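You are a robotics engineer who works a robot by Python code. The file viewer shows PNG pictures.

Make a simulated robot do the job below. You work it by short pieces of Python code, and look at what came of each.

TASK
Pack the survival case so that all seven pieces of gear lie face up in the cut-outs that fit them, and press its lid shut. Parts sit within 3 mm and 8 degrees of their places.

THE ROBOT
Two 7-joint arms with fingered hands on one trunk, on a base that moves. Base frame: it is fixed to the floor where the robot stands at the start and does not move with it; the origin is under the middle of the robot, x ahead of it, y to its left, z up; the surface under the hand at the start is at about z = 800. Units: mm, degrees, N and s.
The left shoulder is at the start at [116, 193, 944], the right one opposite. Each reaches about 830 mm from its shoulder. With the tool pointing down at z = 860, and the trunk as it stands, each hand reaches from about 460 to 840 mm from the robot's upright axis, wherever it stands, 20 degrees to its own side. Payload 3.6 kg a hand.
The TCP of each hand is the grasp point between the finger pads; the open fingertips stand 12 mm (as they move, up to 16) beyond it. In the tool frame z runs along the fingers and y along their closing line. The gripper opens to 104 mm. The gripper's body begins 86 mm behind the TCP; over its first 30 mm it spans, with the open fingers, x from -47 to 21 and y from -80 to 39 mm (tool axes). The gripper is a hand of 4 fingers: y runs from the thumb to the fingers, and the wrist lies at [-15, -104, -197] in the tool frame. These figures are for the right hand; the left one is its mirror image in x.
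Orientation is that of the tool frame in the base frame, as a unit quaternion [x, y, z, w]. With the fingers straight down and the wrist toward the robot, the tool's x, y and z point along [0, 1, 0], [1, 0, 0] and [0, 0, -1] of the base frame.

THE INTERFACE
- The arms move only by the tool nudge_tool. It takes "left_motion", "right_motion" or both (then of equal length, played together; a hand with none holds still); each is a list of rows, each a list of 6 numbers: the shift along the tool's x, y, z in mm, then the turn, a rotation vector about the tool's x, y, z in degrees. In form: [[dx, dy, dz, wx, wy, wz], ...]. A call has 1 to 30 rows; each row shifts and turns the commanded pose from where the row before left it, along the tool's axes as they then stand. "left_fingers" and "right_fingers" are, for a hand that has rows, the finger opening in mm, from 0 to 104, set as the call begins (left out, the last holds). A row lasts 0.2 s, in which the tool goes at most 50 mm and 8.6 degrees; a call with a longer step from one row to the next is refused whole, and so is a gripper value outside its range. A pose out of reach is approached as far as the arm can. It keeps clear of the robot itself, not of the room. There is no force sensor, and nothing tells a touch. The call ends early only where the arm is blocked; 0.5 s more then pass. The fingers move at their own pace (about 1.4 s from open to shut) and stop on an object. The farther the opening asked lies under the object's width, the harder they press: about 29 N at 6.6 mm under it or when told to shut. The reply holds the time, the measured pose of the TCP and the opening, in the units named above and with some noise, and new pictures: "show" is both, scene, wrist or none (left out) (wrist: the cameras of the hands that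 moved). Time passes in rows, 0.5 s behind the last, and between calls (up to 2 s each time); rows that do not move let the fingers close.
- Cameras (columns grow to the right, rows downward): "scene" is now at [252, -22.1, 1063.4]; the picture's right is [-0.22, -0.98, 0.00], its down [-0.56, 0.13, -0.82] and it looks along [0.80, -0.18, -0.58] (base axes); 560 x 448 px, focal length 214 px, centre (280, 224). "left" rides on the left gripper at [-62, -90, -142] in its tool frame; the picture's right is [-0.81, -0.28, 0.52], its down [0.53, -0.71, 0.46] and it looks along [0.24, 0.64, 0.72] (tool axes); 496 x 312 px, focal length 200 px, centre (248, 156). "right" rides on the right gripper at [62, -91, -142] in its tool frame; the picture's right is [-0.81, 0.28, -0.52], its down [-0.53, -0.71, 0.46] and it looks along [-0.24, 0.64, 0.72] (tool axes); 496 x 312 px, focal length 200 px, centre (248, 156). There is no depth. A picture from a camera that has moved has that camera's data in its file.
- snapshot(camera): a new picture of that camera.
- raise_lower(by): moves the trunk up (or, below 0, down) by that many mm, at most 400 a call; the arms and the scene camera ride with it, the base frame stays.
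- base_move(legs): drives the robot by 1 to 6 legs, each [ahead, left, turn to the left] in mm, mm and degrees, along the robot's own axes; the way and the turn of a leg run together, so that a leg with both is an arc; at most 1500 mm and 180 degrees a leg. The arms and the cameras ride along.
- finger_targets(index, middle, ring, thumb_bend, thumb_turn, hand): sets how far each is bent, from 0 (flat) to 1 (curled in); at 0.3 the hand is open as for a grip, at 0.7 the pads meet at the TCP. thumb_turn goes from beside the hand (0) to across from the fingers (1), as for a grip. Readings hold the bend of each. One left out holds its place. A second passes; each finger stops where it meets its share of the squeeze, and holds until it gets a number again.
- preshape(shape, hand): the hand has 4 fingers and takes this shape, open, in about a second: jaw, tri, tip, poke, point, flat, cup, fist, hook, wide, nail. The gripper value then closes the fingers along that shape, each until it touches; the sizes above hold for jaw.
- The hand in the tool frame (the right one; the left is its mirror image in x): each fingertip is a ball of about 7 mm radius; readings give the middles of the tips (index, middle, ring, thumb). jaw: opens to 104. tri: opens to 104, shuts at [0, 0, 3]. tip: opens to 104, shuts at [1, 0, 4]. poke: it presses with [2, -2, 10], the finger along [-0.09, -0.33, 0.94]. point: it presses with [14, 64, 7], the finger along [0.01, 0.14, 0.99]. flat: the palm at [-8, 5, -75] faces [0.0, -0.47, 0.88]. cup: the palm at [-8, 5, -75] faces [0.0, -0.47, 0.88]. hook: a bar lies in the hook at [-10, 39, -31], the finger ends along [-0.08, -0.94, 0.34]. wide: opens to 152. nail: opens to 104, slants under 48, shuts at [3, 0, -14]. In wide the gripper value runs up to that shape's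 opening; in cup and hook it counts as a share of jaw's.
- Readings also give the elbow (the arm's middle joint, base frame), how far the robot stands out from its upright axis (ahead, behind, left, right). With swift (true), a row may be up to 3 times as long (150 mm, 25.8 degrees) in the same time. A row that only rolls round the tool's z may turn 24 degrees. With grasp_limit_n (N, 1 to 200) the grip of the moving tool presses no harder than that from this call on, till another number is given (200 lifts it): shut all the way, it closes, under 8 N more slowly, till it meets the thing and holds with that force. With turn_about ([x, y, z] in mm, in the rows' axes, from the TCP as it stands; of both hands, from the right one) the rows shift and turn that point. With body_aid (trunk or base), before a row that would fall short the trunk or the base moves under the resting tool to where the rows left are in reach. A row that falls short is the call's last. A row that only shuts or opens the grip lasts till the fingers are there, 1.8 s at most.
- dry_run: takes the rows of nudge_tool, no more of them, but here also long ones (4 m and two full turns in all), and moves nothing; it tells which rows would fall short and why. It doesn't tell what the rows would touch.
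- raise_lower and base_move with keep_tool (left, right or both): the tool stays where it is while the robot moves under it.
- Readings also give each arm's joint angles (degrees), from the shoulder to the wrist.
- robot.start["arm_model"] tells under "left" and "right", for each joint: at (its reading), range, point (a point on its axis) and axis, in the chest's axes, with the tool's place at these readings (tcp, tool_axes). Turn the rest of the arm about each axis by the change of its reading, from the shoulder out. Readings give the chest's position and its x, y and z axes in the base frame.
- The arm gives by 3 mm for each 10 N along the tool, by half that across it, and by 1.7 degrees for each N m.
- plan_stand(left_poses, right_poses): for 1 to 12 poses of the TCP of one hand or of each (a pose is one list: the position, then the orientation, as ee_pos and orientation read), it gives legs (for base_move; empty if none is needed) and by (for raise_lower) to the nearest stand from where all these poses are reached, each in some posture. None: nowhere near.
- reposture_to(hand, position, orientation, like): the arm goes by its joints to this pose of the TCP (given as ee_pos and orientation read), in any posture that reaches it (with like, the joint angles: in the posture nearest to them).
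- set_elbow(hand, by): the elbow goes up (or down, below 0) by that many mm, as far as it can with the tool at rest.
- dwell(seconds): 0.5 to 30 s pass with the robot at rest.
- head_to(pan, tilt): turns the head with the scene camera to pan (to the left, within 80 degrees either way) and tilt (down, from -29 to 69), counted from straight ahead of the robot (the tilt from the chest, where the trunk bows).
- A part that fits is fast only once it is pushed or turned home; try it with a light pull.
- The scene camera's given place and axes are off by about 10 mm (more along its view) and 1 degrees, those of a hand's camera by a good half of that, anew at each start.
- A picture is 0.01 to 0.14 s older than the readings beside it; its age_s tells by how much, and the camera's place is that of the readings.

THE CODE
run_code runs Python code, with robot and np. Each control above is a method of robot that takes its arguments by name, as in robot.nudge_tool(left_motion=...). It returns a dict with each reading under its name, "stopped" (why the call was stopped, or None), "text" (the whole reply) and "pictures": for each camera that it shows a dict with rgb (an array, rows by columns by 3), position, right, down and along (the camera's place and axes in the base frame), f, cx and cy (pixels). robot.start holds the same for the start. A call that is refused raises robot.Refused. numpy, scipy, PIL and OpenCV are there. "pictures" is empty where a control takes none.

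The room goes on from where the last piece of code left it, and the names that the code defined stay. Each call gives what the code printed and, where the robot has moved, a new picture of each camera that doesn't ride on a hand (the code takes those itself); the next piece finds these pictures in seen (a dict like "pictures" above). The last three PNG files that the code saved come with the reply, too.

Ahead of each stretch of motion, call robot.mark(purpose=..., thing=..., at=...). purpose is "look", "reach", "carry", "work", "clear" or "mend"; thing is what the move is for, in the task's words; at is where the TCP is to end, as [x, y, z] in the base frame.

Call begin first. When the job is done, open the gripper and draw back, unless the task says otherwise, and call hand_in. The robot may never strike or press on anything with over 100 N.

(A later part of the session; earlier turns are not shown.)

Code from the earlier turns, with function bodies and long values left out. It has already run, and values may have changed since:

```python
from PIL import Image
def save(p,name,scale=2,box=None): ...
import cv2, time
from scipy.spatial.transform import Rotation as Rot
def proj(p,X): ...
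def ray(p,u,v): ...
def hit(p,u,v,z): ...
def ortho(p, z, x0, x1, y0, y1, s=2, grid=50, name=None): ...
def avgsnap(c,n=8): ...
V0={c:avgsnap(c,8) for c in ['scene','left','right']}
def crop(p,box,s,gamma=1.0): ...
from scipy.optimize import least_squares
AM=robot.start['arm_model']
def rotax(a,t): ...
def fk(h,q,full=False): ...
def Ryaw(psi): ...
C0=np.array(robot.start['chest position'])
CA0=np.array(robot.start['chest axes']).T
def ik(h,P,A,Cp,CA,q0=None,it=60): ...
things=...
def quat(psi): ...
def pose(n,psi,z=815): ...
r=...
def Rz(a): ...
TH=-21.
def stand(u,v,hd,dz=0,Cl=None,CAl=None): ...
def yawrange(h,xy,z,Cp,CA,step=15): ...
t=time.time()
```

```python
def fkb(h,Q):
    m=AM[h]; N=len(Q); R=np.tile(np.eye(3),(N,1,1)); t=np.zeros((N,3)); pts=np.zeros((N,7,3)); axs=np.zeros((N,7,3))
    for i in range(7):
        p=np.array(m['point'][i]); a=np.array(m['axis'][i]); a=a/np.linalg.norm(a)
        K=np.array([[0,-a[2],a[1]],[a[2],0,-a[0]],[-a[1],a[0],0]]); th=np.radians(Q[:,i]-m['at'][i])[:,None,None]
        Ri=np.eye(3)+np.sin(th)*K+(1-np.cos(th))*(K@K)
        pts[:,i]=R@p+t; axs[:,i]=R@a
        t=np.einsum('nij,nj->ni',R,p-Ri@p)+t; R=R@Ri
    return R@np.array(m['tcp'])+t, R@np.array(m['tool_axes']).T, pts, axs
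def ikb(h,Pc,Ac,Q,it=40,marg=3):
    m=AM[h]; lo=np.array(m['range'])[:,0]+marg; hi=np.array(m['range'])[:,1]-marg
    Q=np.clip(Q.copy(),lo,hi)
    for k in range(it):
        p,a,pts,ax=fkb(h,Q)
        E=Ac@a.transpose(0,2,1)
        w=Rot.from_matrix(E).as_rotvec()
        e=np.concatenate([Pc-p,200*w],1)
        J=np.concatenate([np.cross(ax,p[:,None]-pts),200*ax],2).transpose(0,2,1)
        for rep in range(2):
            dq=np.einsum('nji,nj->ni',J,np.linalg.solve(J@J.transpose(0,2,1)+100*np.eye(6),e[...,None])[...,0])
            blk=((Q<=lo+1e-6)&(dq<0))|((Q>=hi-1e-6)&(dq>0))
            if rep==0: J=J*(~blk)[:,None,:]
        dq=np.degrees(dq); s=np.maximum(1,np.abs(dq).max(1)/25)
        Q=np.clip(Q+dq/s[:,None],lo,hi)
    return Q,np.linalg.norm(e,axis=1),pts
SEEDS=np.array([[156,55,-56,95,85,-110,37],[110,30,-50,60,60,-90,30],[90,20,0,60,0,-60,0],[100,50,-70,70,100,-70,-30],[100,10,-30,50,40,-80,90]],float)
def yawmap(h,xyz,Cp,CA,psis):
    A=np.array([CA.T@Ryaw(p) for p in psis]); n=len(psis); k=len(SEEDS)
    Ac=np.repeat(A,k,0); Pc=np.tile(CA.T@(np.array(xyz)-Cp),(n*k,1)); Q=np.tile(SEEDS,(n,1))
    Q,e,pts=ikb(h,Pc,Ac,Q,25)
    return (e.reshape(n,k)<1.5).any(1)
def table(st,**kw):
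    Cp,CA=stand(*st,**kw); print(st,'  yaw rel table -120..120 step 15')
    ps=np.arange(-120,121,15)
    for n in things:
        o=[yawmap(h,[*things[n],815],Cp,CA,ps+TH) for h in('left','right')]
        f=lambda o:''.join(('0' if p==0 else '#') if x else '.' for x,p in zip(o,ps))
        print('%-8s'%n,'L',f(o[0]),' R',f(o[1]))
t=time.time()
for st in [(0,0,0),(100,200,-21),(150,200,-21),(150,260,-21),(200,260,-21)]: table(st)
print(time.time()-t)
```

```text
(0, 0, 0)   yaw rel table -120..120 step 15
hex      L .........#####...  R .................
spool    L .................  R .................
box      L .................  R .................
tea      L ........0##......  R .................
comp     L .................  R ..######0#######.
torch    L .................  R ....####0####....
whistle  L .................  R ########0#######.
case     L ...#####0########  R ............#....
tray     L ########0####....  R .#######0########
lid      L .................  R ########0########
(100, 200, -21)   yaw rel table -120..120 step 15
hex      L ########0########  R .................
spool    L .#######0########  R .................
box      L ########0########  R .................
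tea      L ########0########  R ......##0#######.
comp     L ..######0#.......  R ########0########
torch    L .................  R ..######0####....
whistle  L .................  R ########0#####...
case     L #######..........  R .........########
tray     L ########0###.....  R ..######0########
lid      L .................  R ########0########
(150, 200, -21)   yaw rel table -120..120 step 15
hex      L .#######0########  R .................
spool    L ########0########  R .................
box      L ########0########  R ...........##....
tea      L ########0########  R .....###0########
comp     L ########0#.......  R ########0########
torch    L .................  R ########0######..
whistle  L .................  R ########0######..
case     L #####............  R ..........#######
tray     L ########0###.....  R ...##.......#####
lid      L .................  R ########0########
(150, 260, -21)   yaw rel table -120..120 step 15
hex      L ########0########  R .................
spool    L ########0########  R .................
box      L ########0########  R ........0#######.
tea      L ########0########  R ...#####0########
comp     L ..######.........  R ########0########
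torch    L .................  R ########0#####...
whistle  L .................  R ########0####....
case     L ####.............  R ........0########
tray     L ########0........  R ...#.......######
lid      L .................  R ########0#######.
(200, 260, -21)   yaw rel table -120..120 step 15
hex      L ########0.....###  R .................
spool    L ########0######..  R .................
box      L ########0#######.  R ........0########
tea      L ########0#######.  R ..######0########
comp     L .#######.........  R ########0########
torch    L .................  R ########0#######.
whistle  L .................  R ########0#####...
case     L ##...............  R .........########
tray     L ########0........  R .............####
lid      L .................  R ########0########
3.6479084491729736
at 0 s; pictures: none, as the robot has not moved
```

```python
def Ry(a):
    c,s=np.cos(np.radians(a)),np.sin(np.radians(a)); return np.array([[c,0,s],[0,1,0],[-s,0,c]])
table((50,230,-21))
table((100,230,-21),dz=150)
table((150,230,-21),Cl=np.array([40,0,1100.]),CAl=Ry(15))
table((200,230,-21),Cl=np.array([0,0,1200.]),CAl=Ry(0))
for hh,n,ps in [('left','spool',-21),('left','box',-21),('right','torch',69),('left','hex',-21)]:
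    r=robot.plan_stand(**{hh+'_poses':[pose(n,ps)]}); print(n,r['text'])
```

```text
(50, 230, -21)   yaw rel table -120..120 step 15
hex      L ########0########  R .................
spool    L ...#####0########  R .................
box      L ..######0########  R .................
tea      L .#######0#######.  R ......##0#####...
comp     L .....##..........  R ########0######..
torch    L .................  R ....####0##......
whistle  L .................  R ########0##......
case     L ########0#######.  R ........0########
tray     L ########0##......  R .#######0########
lid      L .................  R ########0########
(100, 230, -21)   yaw rel table -120..120 step 15
hex      L ########0########  R .................
spool    L ########0########  R .................
box      L ########0########  R ...........##....
tea      L ########0########  R .....###0#######.
comp     L ...#####0........  R ########0########
torch    L .................  R ..######0####....
whistle  L .................  R ########0####....
case     L #######......#...  R ........0########
tray     L ########0##......  R ...#####0########
lid      L .................  R ########0########
(150, 230, -21)   yaw rel table -120..120 step 15
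hex      L ########0########  R .................
spool    L .#######0########  R .................
box      L ########0########  R ...........#.....
tea      L ########0########  R .....###0#######.
comp     L ...#####.........  R ########0########
torch    L .................  R ..######0####....
whistle  L .................  R ########0###.....
case     L #######.....##...  R ........0########
tray     L ########0##......  R ...#####0########
lid      L .................  R ########0########
(200, 230, -21)   yaw rel table -120..120 step 15
hex      L ########0########  R .................
spool    L ..######0########  R .................
box      L .#######0########  R .................
tea      L ########0########  R ......##0######..
comp     L ....####.........  R ########0#######.
torch    L .................  R ...#####0###.....
whistle  L .................  R ########0###.....
case     L ########0######..  R ........0########
tray     L ########0##......  R ..######0########
lid      L .................  R ########0########
spool legs: [[225.0, 0.0, 0.0]]
by: 0.0
box legs: [[225.0, 0.0, 0.0]]
by: 0.0
torch legs: [[150.0, -150.0, 0.0]]
by: 0.0
hex legs: [[150.0, 75.0, 0.0]]
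by: 0.0
at 0 s; pictures: scene
```

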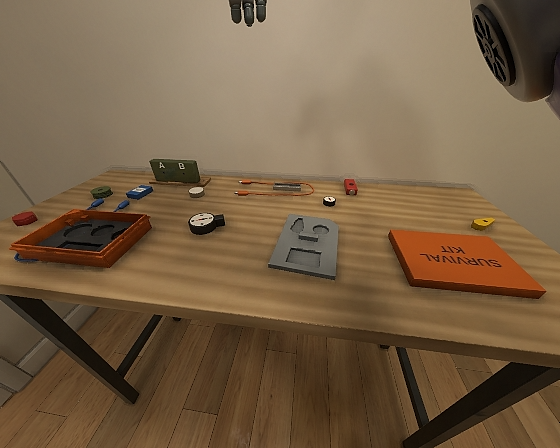

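```python
def gcrop(p,box,s,gamma=.7,step=10,curves=None,pts=None):
    im=np.ascontiguousarray(crop(p,box,s,gamma))
    if step:
        for u in range((box[0]//step+1)*step,box[2],step):
            c=int((u-box[0])*s); cv2.line(im,(c,0),(c,8),(255,255,0),1); cv2.putText(im,str(u),(c-12,20),0,0.4,(255,255,0),1)
        for v in range((box[1]//step+1)*step,box[3],step):
            c=int((v-box[1])*s); cv2.line(im,(0,c),(8,c),(255,255,0),1); cv2.putText(im,str(v),(10,c+4),0,0.4,(255,255,0),1)
    for cv in curves or []:
        q=((np.asarray(cv)-box[:2])*s-0.5)
        cv2.polylines(im,[np.round(q*16).astype(np.int32)],False,(0,255,255),1,cv2.LINE_AA,4)
    if pts is not None:
        for q in np.asarray(pts).reshape(-1,2):
            q=(q-box[:2])*s-.5; cv2.circle(im,tuple(np.round(q*16).astype(int)),24,(255,0,255),-1,cv2.LINE_AA,4)
    return im
def out(im,name): Image.fromarray(im).save(name)
out(gcrop(V0['right'],(0,20,220,220),6),'r.png')
out(gcrop(V0['right'],(110,150,270,312),7),'r2.png')
out(gcrop(V0['left'],(320,0,496,140),8),'l.png')
```

```text
at 0 s; pictures: r.png, r2.png, l.png
```

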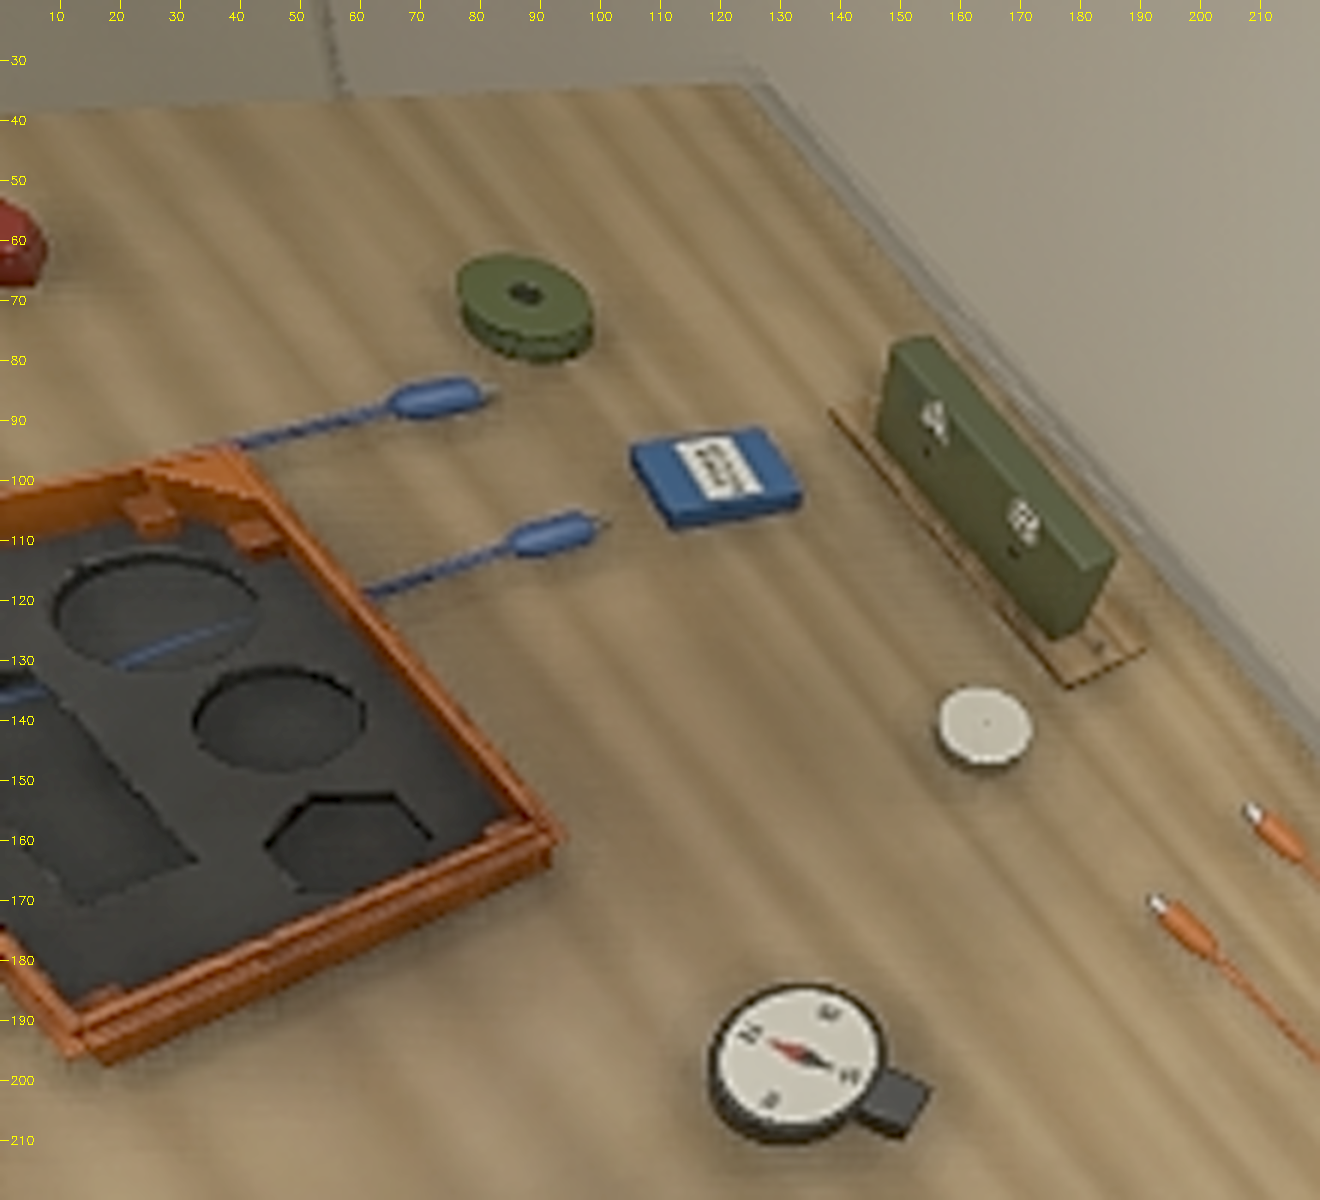

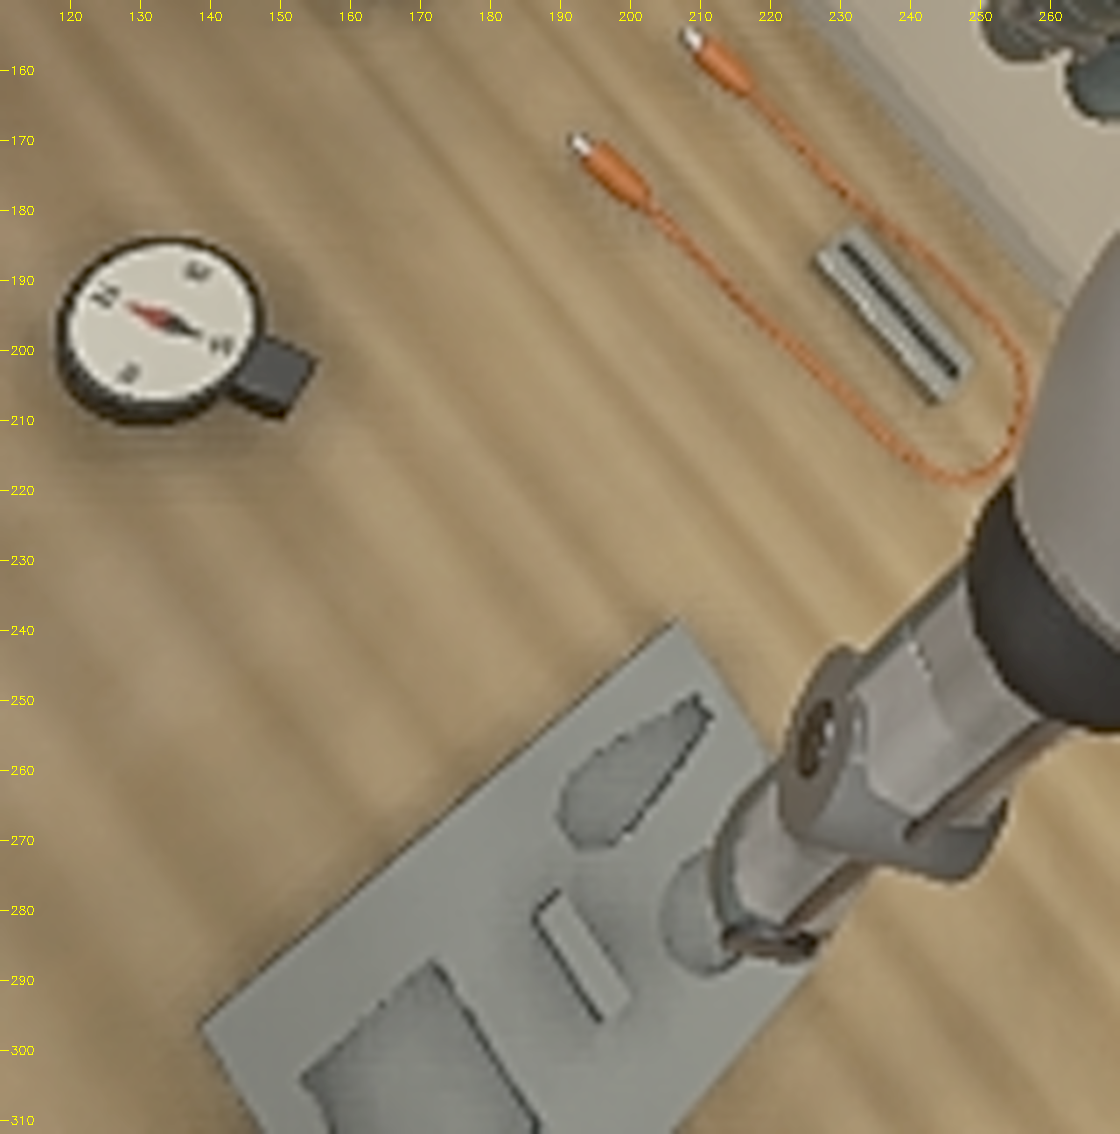

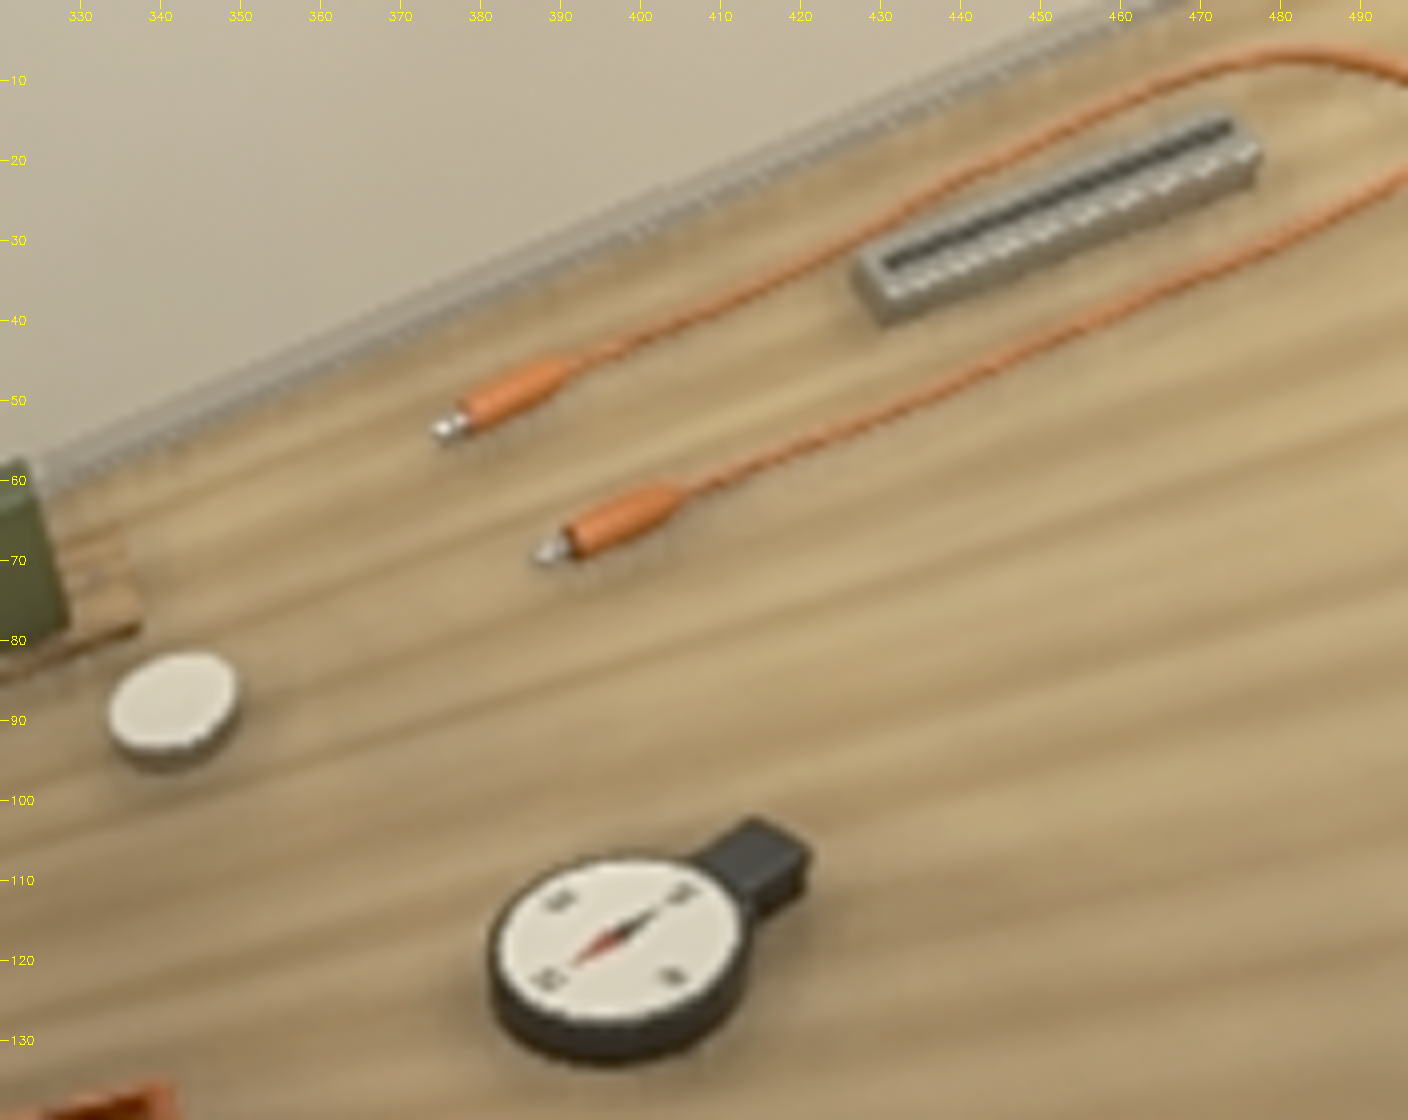

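```python
CR={'s1':('scene',0,150,7),'s2':('scene',260,165,6),'l1':('left',220,70,8),'l2':('left',320,0,8),'r1':('right',0,20,6),'r2':('right',110,150,7)}
PT={'spool':dict(s1=(702,275),l1=(281,453),r1=(526,293)),
'tea':dict(s1=(1373,282),l2=(173,700),r1=(986,723)),
'bigc':dict(s1=(1413,486),l2=(616,936),r1=(799,1053)),
'hA':dict(s1=(1145,157),l1=(583,122),r1=(927,452)),
'hB':dict(s1=(1286,164),l1=(752,52),r1=(1014,553)),
'cE':dict(s1=(1415,517),l2=(672,976),r1=(770,1100)),
'cW':dict(s1=(1411,457),l2=(560,901),r1=(828,1013)),
'box':dict(s1=(973,278),l1=(527,338),r1=(718,468)),
'rimFL':dict(s1=(519,415),l1=(397,668),r1=(233,447)),
'rimFR':dict(s1=(1022,451),l1=(967,522),r1=(550,822)),
'rimNR':dict(s1=(706,722),l1=(1052,913),r1=(77,1030)),
'rimNL':dict(s1=(78,663),l1=(398,1012)),
'botNR':dict(s1=(768,825),r1=(108,1066)),
'botFR':dict(s1=(1064,541),r1=(551,864)),
'plug':dict(s1=(1654,299),l2=(550,551),r1=(1157,905)),
'trFL':dict(s2=(177,295),r2=(679,621)),
'trNL':dict(s2=(49,592),r2=(201,1027)),
'trrFL':dict(s2=(186,496),r2=(435,961)),
'trrNL':dict(s2=(154,581),r2=(302,1078)),
'hdNL':dict(s2=(234,423),r2=(536,912)),
'hdNR':dict(s2=(348,436),r2=(604,1020)),
'tcFR':dict(l1=(843,830),r1=(199,861),s1=(722,657)),
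'tcFL':dict(l1=(570,883),r1=(33,672),s1=(459,637)),
'tab':dict(s1=(762,147),l1=(85,262),r1=(738,85)),
'ledge1':dict(s1=(592,467),l1=(491,686),r1=(254,533)),
'ledge2':dict(s1=(484,495),l1=(437,745),r1=(152,508)),
'hex':dict(s1=(160,462),l1=(115,808)),
}
def corr(p,d):
    R=np.array([p['right'],p['down'],p['along']]).T
    U,_,Vt=np.linalg.svd(R);R=U@Vt
    R2=R@Rot.from_rotvec(np.radians(d[3:6])).as_matrix()
    q=dict(p); q['position']=p['position']+R@d[:3]; q['right'],q['down'],q['along']=R2.T
    return q
obs=[(n,CR[k][0],np.array([CR[k][1]+x/CR[k][3],CR[k][2]+y/CR[k][3]])) for n in PT for k,(x,y) in PT[n].items()]
names=list(PT); cams=['scene','left','right']
SIG={'scene':np.array([6,6,10,.7,.7,.7]),'left':np.array([3.5,3.5,5,.4,.4,.4]),'right':np.array([3.5,3.5,5,.4,.4,.4])}
X0=np.array([hit(V0[[o for o in obs if o[0]==n][0][1]],*[o for o in obs if o[0]==n][0][2],815) for n in names])
def res(x):
    cs={c:corr(V0[c],x[6*i:6*i+6]) for i,c in enumerate(cams)}; X=x[18:].reshape(-1,3)
    r=[(proj(cs[c],X[names.index(n)])-uv)/0.35 for n,c,uv in obs]
    return np.r_[np.ravel(r),np.ravel([x[6*i:6*i+6]/SIG[c] for i,c in enumerate(cams)])]
s=least_squares(res,np.r_[np.zeros(18),X0.ravel()],loss='soft_l1')
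np.set_printoptions(suppress=True,precision=2,linewidth=160)
print(s.x[:18].reshape(3,6)); X=s.x[18:].reshape(-1,3)
for n,x in zip(names,X): print(n,x,[np.round(s.fun[2*i:2*i+2]*.35,1) for i,o in enumerate(obs) if o[0]==n])
D0={c:s.x[6*i:6*i+6] for i,c in enumerate(cams)}; P0=dict(zip(names,X))
```

```text
[[ 2.8   0.28 -0.51  0.24  0.98  0.75]
 [ 1.56  0.38  0.82 -0.01 -0.11 -0.15]
 [-0.53 -2.36 -1.86 -0.1  -0.2   0.02]]
spool [855.47 305.81 817.11] [array([-0.1,  0.1]), array([-0.1, -0.2]), array([0. , 0.1])]
tea [793.77  64.21 815.27] [array([ 0.1, -0.1]), array([-0.2, -0. ]), array([-0.1,  0.2])]
bigc [638.35  41.87 822.05] [array([-0.1, -0.1]), array([-0.1,  0.1]), array([0.2, 0.2])]
hA [884.96 152.2  837.05] [array([ 0.1, -0. ]), array([0., 0.]), array([-0.1, -0.1])]
hB [863.07  96.97 837.22] [array([ 0., -0.]), array([0., 0.]), array([ 0., -0.])]
cE [621.56  40.7  821.84] [array([-0.1,  0.1]), array([0.1, 0. ]), array([ 0.1, -0.1])]
cW [655.21  43.04 821.46] [array([ 0.1, -0.1]), array([0. , 0.1]), array([-0. , -0.1])]
box [833.14 209.21 815.31] [array([-0., -0.]), array([-0.1, -0. ]), array([0. , 0.1])]
rimFL [725.23 298.25 831.95] [array([0.1, 0.1]), array([ 0.1, -0.2]), array([-0.2, -0.2])]
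rimFR [662.64 145.54 834.9 ] [array([ 0.4, -0.1]), array([-1.2, -0.2]), array([-0.3,  0.4])]
rimNR [558.28 186.41 834.56] [array([ 0.1, -0.2]), array([-0.1,  0.3]), array([0. , 0.1])]
rimNL [620.35 341.05 832.11] [array([ 0.1, -0.1]), array([-0. ,  0.2])]
botNR [557.86 187.85 802.18] [array([-0.4,  0. ]), array([0.3, 0.1])]
botFR [662.95 146.11 803.05] [array([-0.3,  0. ]), array([0.2, 0.1])]
plug [764.56 -35.38 809.78] [array([-0.1,  0.1]), array([0.2, 0. ]), array([ 0. , -0.3])]
trFL [ 631.14 -140.64  810.52] [array([-0.,  0.]), array([0., 0.])]
trNL [495.14 -65.98 811.31] [array([ 0.2, -0. ]), array([-0.2, -0.1])]
trrFL [ 525.2  -113.48  809.78] [array([ 0.3, -0.1]), array([-0.3, -0.1])]
trrNL [492.91 -94.7  810.64] [array([ 0.2, -0. ]), array([-0.2, -0.1])]
hdNL [ 543.3  -132.77  819.5 ] [array([-0.3,  0.1]), array([0.3, 0.1])]
hdNR [ 526.72 -162.61  821.45] [array([-0.5,  0.1]), array([0.5, 0.2])]
tcFR [613.37 212.6  812.31] [array([ 0.3, -0.4]), array([-0.2, -0.4]), array([0.1, 0.3])]
tcFL [640.48 283.56 811.51] [array([ 0.3, -0.3]), array([-0.2, -0.6]), array([0.2, 0.3])]
tab [1057.19  358.12  799.4 ] [array([ 1.7, -1.1]), array([-0.3,  1.1]), array([-0.2,  0.1])]
ledge1 [706.78 276.83 822.26] [array([-0.3, -0. ]), array([-0.1,  0.1]), array([0.2, 0.2])]
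ledge2 [697.93 299.9  822.01] [array([-0.1, -0.1]), array([0.1, 0.3]), array([ 0.2, -0.1])]
hex [754.71 414.08 815.  ] [array([-0.1,  0.1]), array([ 0. , -0.3])]
at 0 s; pictures: none, as the robot has not moved
```

```python
def ortho2(p,c,th,z,du,dv,s=6,grid=10,gamma=.7,curves=None):
    # local frame: origin c, u ahead at angle th (up in picture), v left
    H=int(2*du*s);W=int(2*dv*s)
    us=du-(np.arange(H)+.5)/s; vs=dv-(np.arange(W)+.5)/s
    Vv,U=np.meshgrid(vs,us); R=Rz(th)
    P=np.stack([U,Vv,np.zeros_like(U)],-1)@R.T+np.array([c[0],c[1],z])
    uv=proj(p,P).astype(np.float32)-0.5
    im=cv2.remap(p['rgb'],uv[...,0],uv[...,1],cv2.INTER_CUBIC)
    im=np.ascontiguousarray((255*(im/255.)**gamma).astype(np.uint8))
    if grid:
        for u in np.arange(-(du//grid)*grid,du,grid):
            r=int((du-u)*s); cv2.putText(im,str(int(u)),(2,r+4),0,0.35,(255,255,0),1)
            for v in np.arange(-(dv//grid)*grid,dv,grid):
                cv2.circle(im,(int((dv-v)*s),r),1,(0,255,255),-1)
        for v in np.arange(-(dv//grid)*grid,dv,grid):
            cv2.putText(im,str(int(v)),(int((dv-v)*s)-8,10),0,0.35,(255,255,0),1)
    for cv in curves or []:
        L=(np.asarray(cv)[:,:2]-np.array(c[:2]))@R[:2,:2]
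        q=np.stack([(dv-L[:,1])*s-.5,(du-L[:,0])*s-.5],1)
        cv2.polylines(im,[np.round(q*16).astype(np.int32)],False,(255,0,255),1,cv2.LINE_AA,4)
    return im
W0={c:corr(V0[c],D0[c]) for c in cams}
cc=np.mean([P0[k] for k in ['rimFL','rimFR','rimNR','rimNL']],0); print(cc)
out(np.vstack([ortho2(W0[c],cc,-22.2,810.5,70,100,5,gamma=.55) for c in ['left','right']]),'a.png')
out(np.hstack([ortho2(W0[c],(538,-149),-28.5,810,90,65,6) for c in ['scene','right']]),'b.png')
pw=hit(W0['scene'],260+1335/6,165+338/6,815); pt=hit(W0['scene'],260+544/6,165+115/6,815); pc=hit(W0['scene'],260+418/6,165+204/6,814); pl=hit(W0['scene'],260+1200/6,165+530/6,818)
print(pw,pt,pc,pl)
r1=np.hstack([ortho2(W0['scene'],q,-21,q[2],50,50,4) for q in [pw,pt,pc,P0['hex']]])
r2=np.hstack([ortho2(W0['left'],P0[k],-21,P0[k][2],50,50,4) for k in ['hex','spool','box','tea']])
r3=ortho2(W0['scene'],pl,-21,818,75,200,4)
out(np.vstack([r1,r2,r3]),'c.png')
```

```text
[641.63 242.81 833.38]
[ 502.25 -514.27  815.  ] [ 730.45 -343.03  815.  ] [ 667.97 -252.33  814.  ] [ 434.51 -378.85  818.  ]
at 0 s; pictures: a.png, b.png, c.png
```

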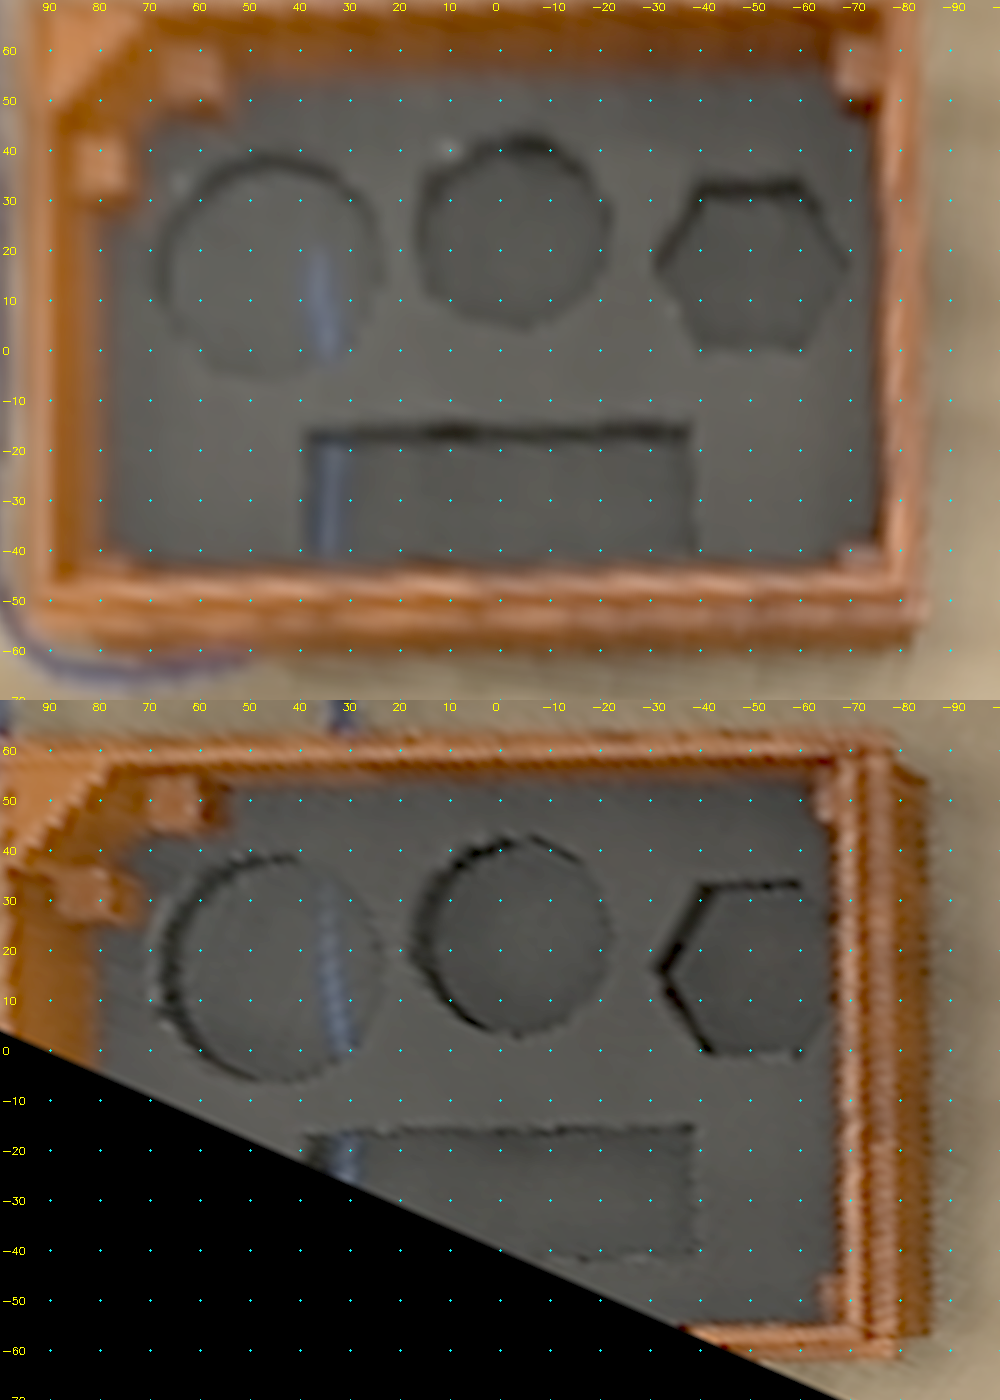

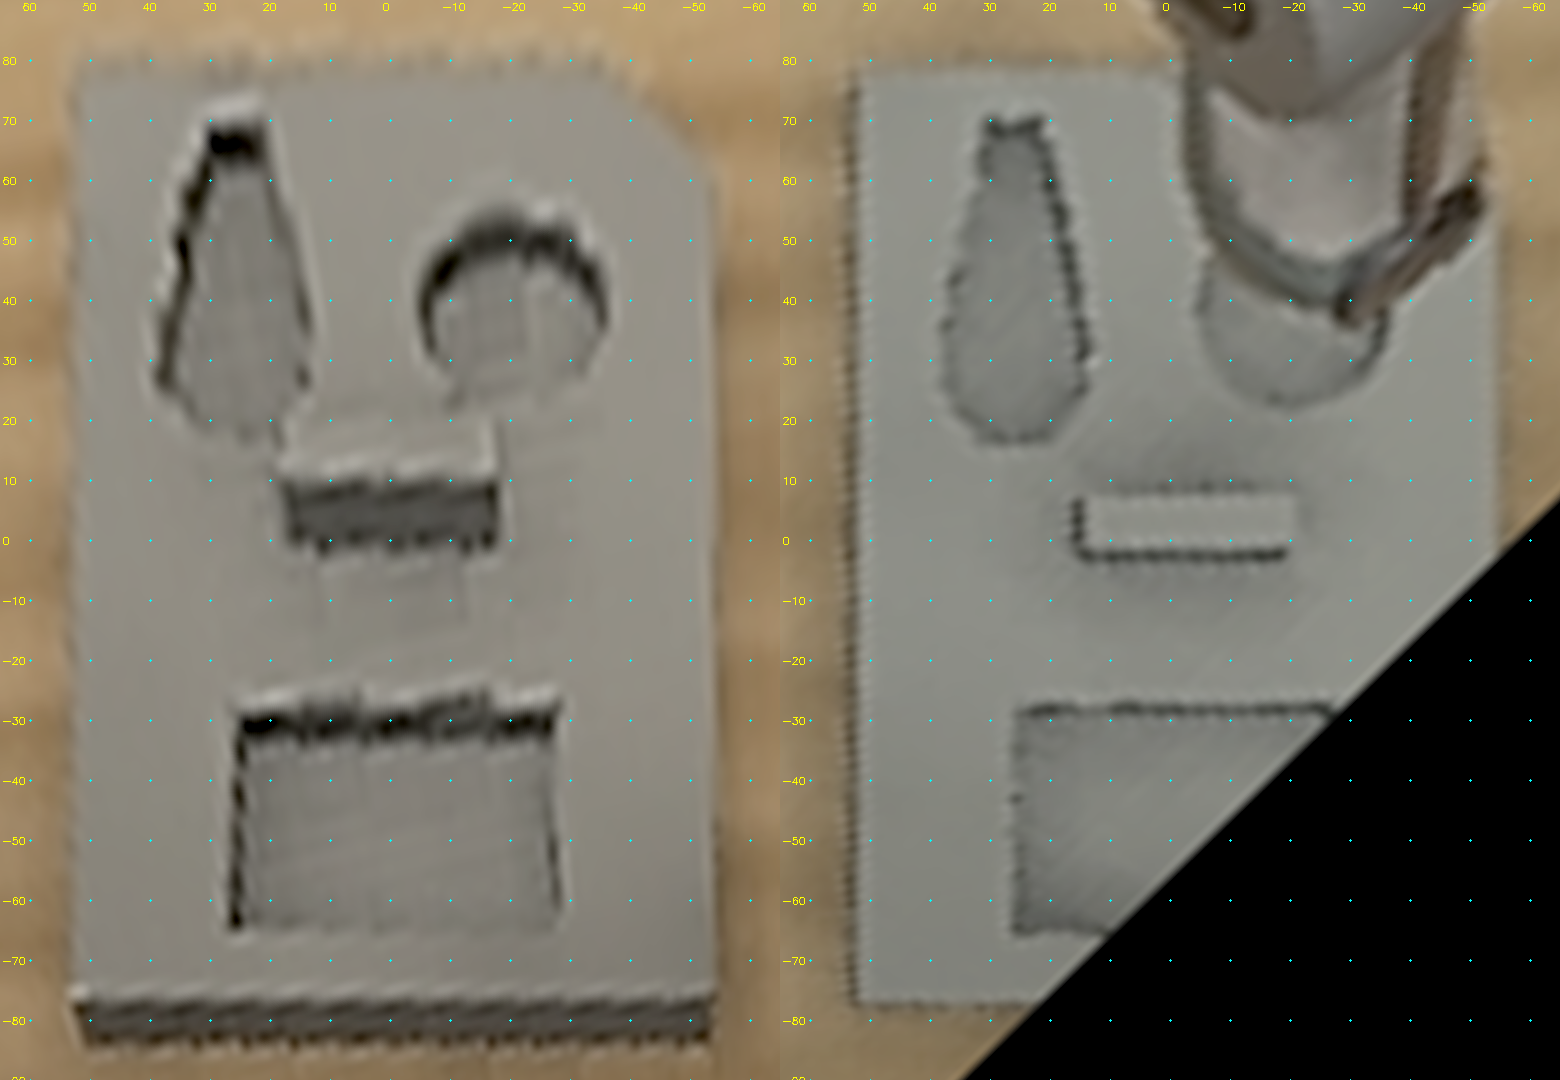

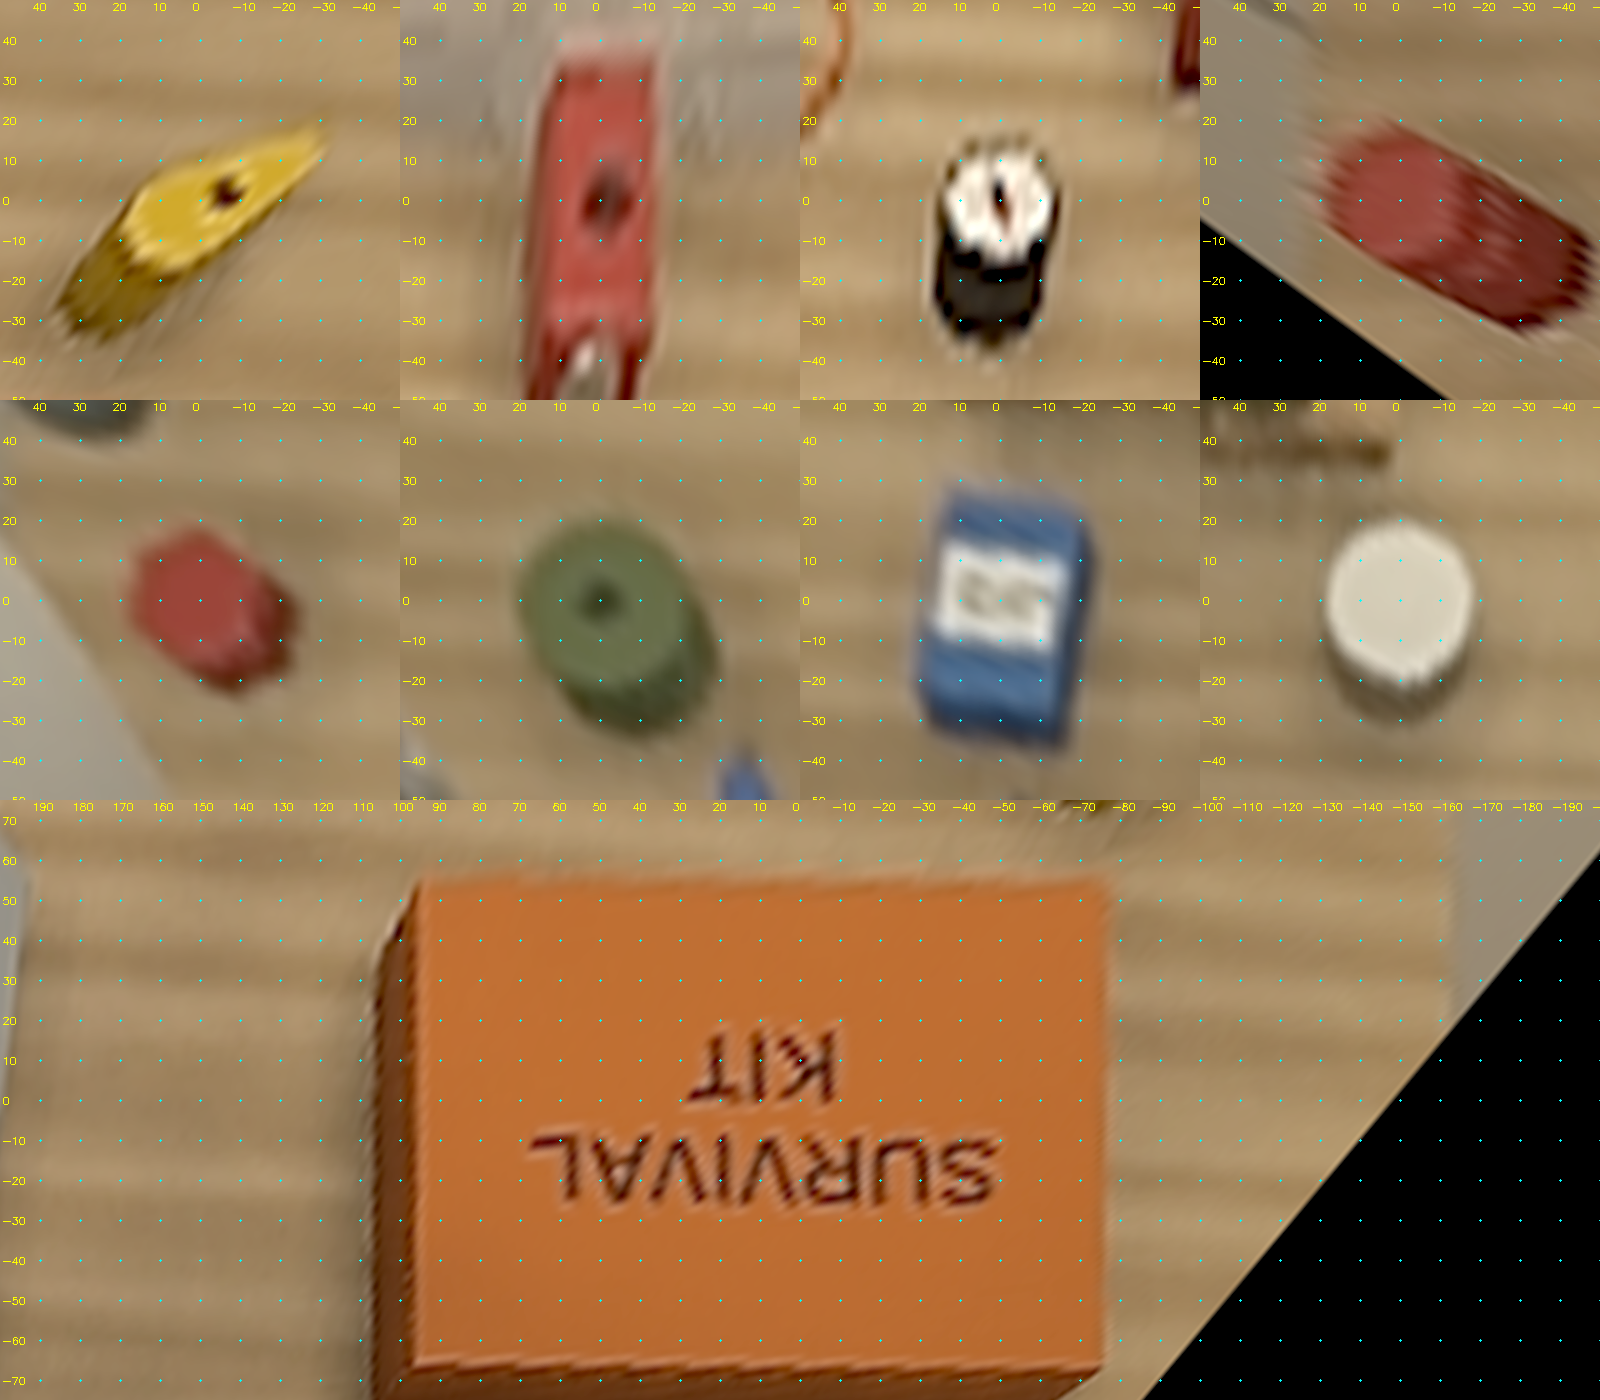

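```python
out(gcrop(V0['scene'],(0,0,560,448),3,.6,20),'a.png')
out(gcrop(V0['left'],(0,0,496,312),3,.6,20),'b.png')
def uv_(P): return (np.asarray(P)@Rz(TH))
for k in ['tab','hA','hB','spool','box','tea','hex']: print(k,uv_(P0[k]))
print(uv_(pt),uv_(pw),uv_(pc),uv_(pl),uv_(cc))
print('back right corner',uv_(hit(W0['scene'],260+1268/6,165+143/6,801)))
```

```text
tab [858.63 713.2  799.4 ]
hA [771.63 459.23 837.05]
hB [770.99 399.82 837.22]
spool [689.06 592.07 817.11]
box [702.83 493.88 815.31]
tea [718.04 344.41 815.27]
hex [556.19 657.04 815.  ]
[804.86 -58.47 815.  ] [ 653.19 -300.12  815.  ] [714.03   3.8  814.  ] [ 541.42 -197.97  818.  ] [511.99 456.62 833.38]
back right corner [ 845.47 -392.58  801.  ]
at 0 s; pictures: a.png, b.png
```

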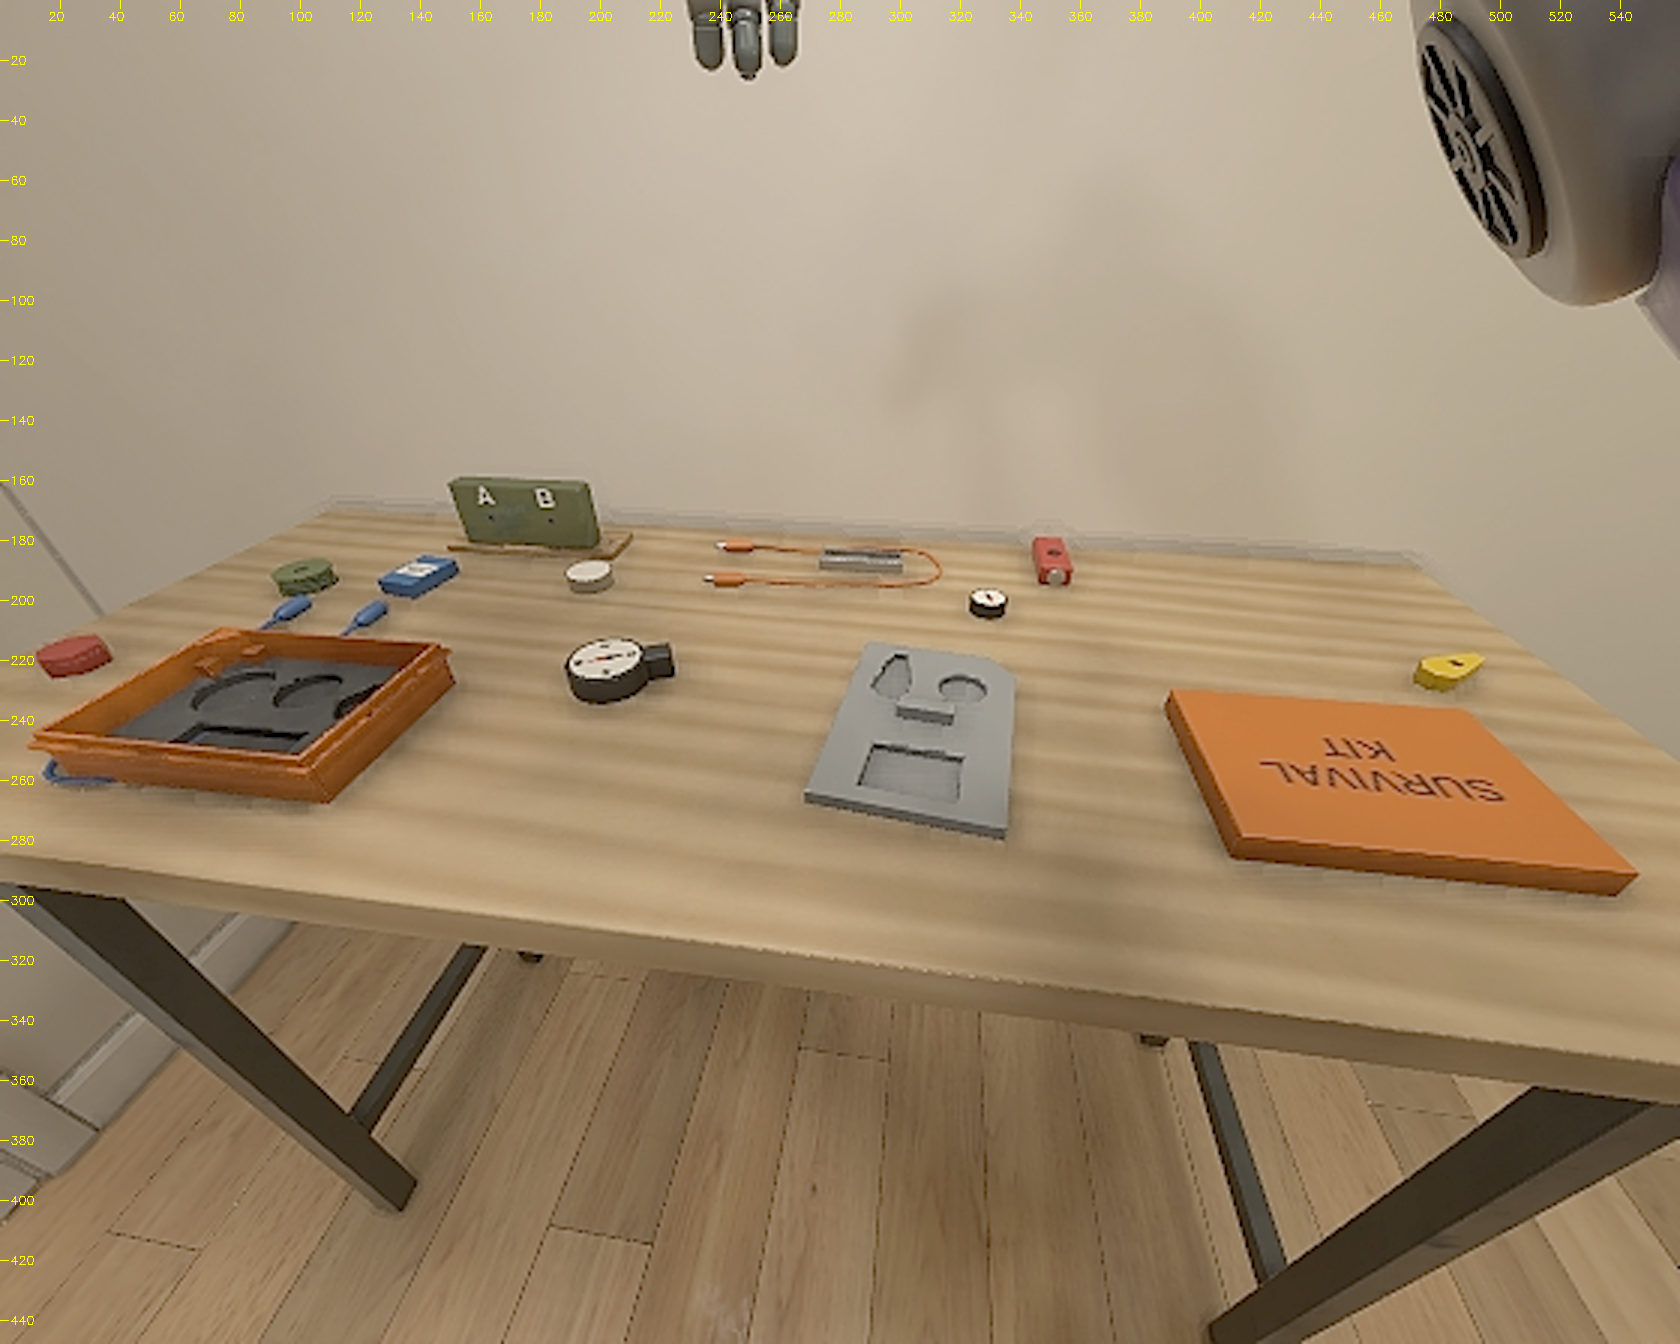

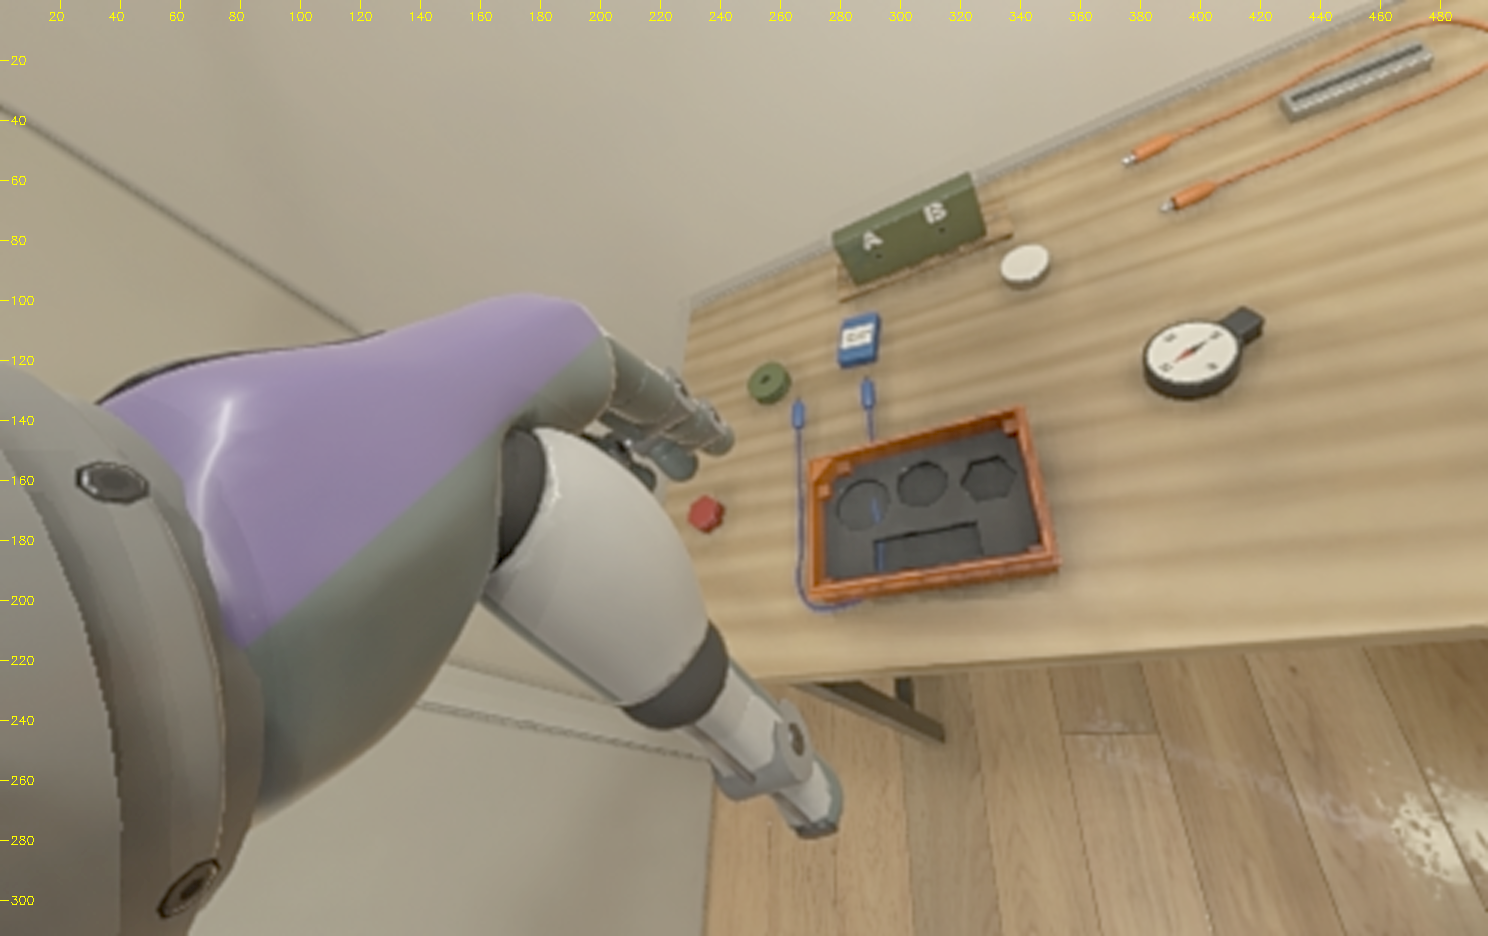

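```python
L={'scene':[(1/3,484/3),(103/3,614/3)],'left':[(0,104/3),(360/3,333/3)],'right':[(152/3,0),(57.2,36)]}
A_=[];b_=[]
for c,pp in L.items():
    for uv in pp:
        d=ray(W0[c],*uv); n=np.array([-d[1],d[0]]); n/=np.linalg.norm(n); A_.append(n); b_.append(n@W0[c]['position'][:2])
x=np.linalg.lstsq(np.array(A_),np.array(b_),rcond=None)[0]; print(x,uv_([*x,0]),np.array(A_)@x-b_)
for uv in [(0,1225/3),(295/3,925/3)]: print('skirt',uv_(hit(W0['scene'],*uv,0)))
for uv in [(712/3,780/3),(703/3,930/3)]: print('skirt',uv_(hit(W0['left'],*uv,0)))
for uv in [(400/3,1212/3),(1212/3,1335/3),(532/3,963/3),(1155/3,1045/3)]: print('leg',uv_(hit(W0['scene'],*uv,0)))
for uv in [(0,853/3),(1680/3,1062/3)]: print('edge',uv_(hit(W0['scene'],*uv,801)))
```

```text
[1224.62  759.23] [ 871.2  1147.67    0.  ] [-1.97  0.48  1.22 -0.37  1.51 -0.86]
skirt [ 377.49 1179.37    0.  ]
skirt [ 817.03 1150.9     0.  ]
skirt [ 389.31 1181.23    0.  ]
skirt [ 127.79 1181.99    0.  ]
leg [452.97 674.46   0.  ]
leg [ 463.43 -341.87    0.  ]
leg [800.2  679.07   0.  ]
leg [ 790.58 -364.54    0.  ]
edge [403.44 515.95 801.  ]
edge [ 396.06 -236.12  801.  ]
at 0 s; pictures: none, as the robot has not moved
```

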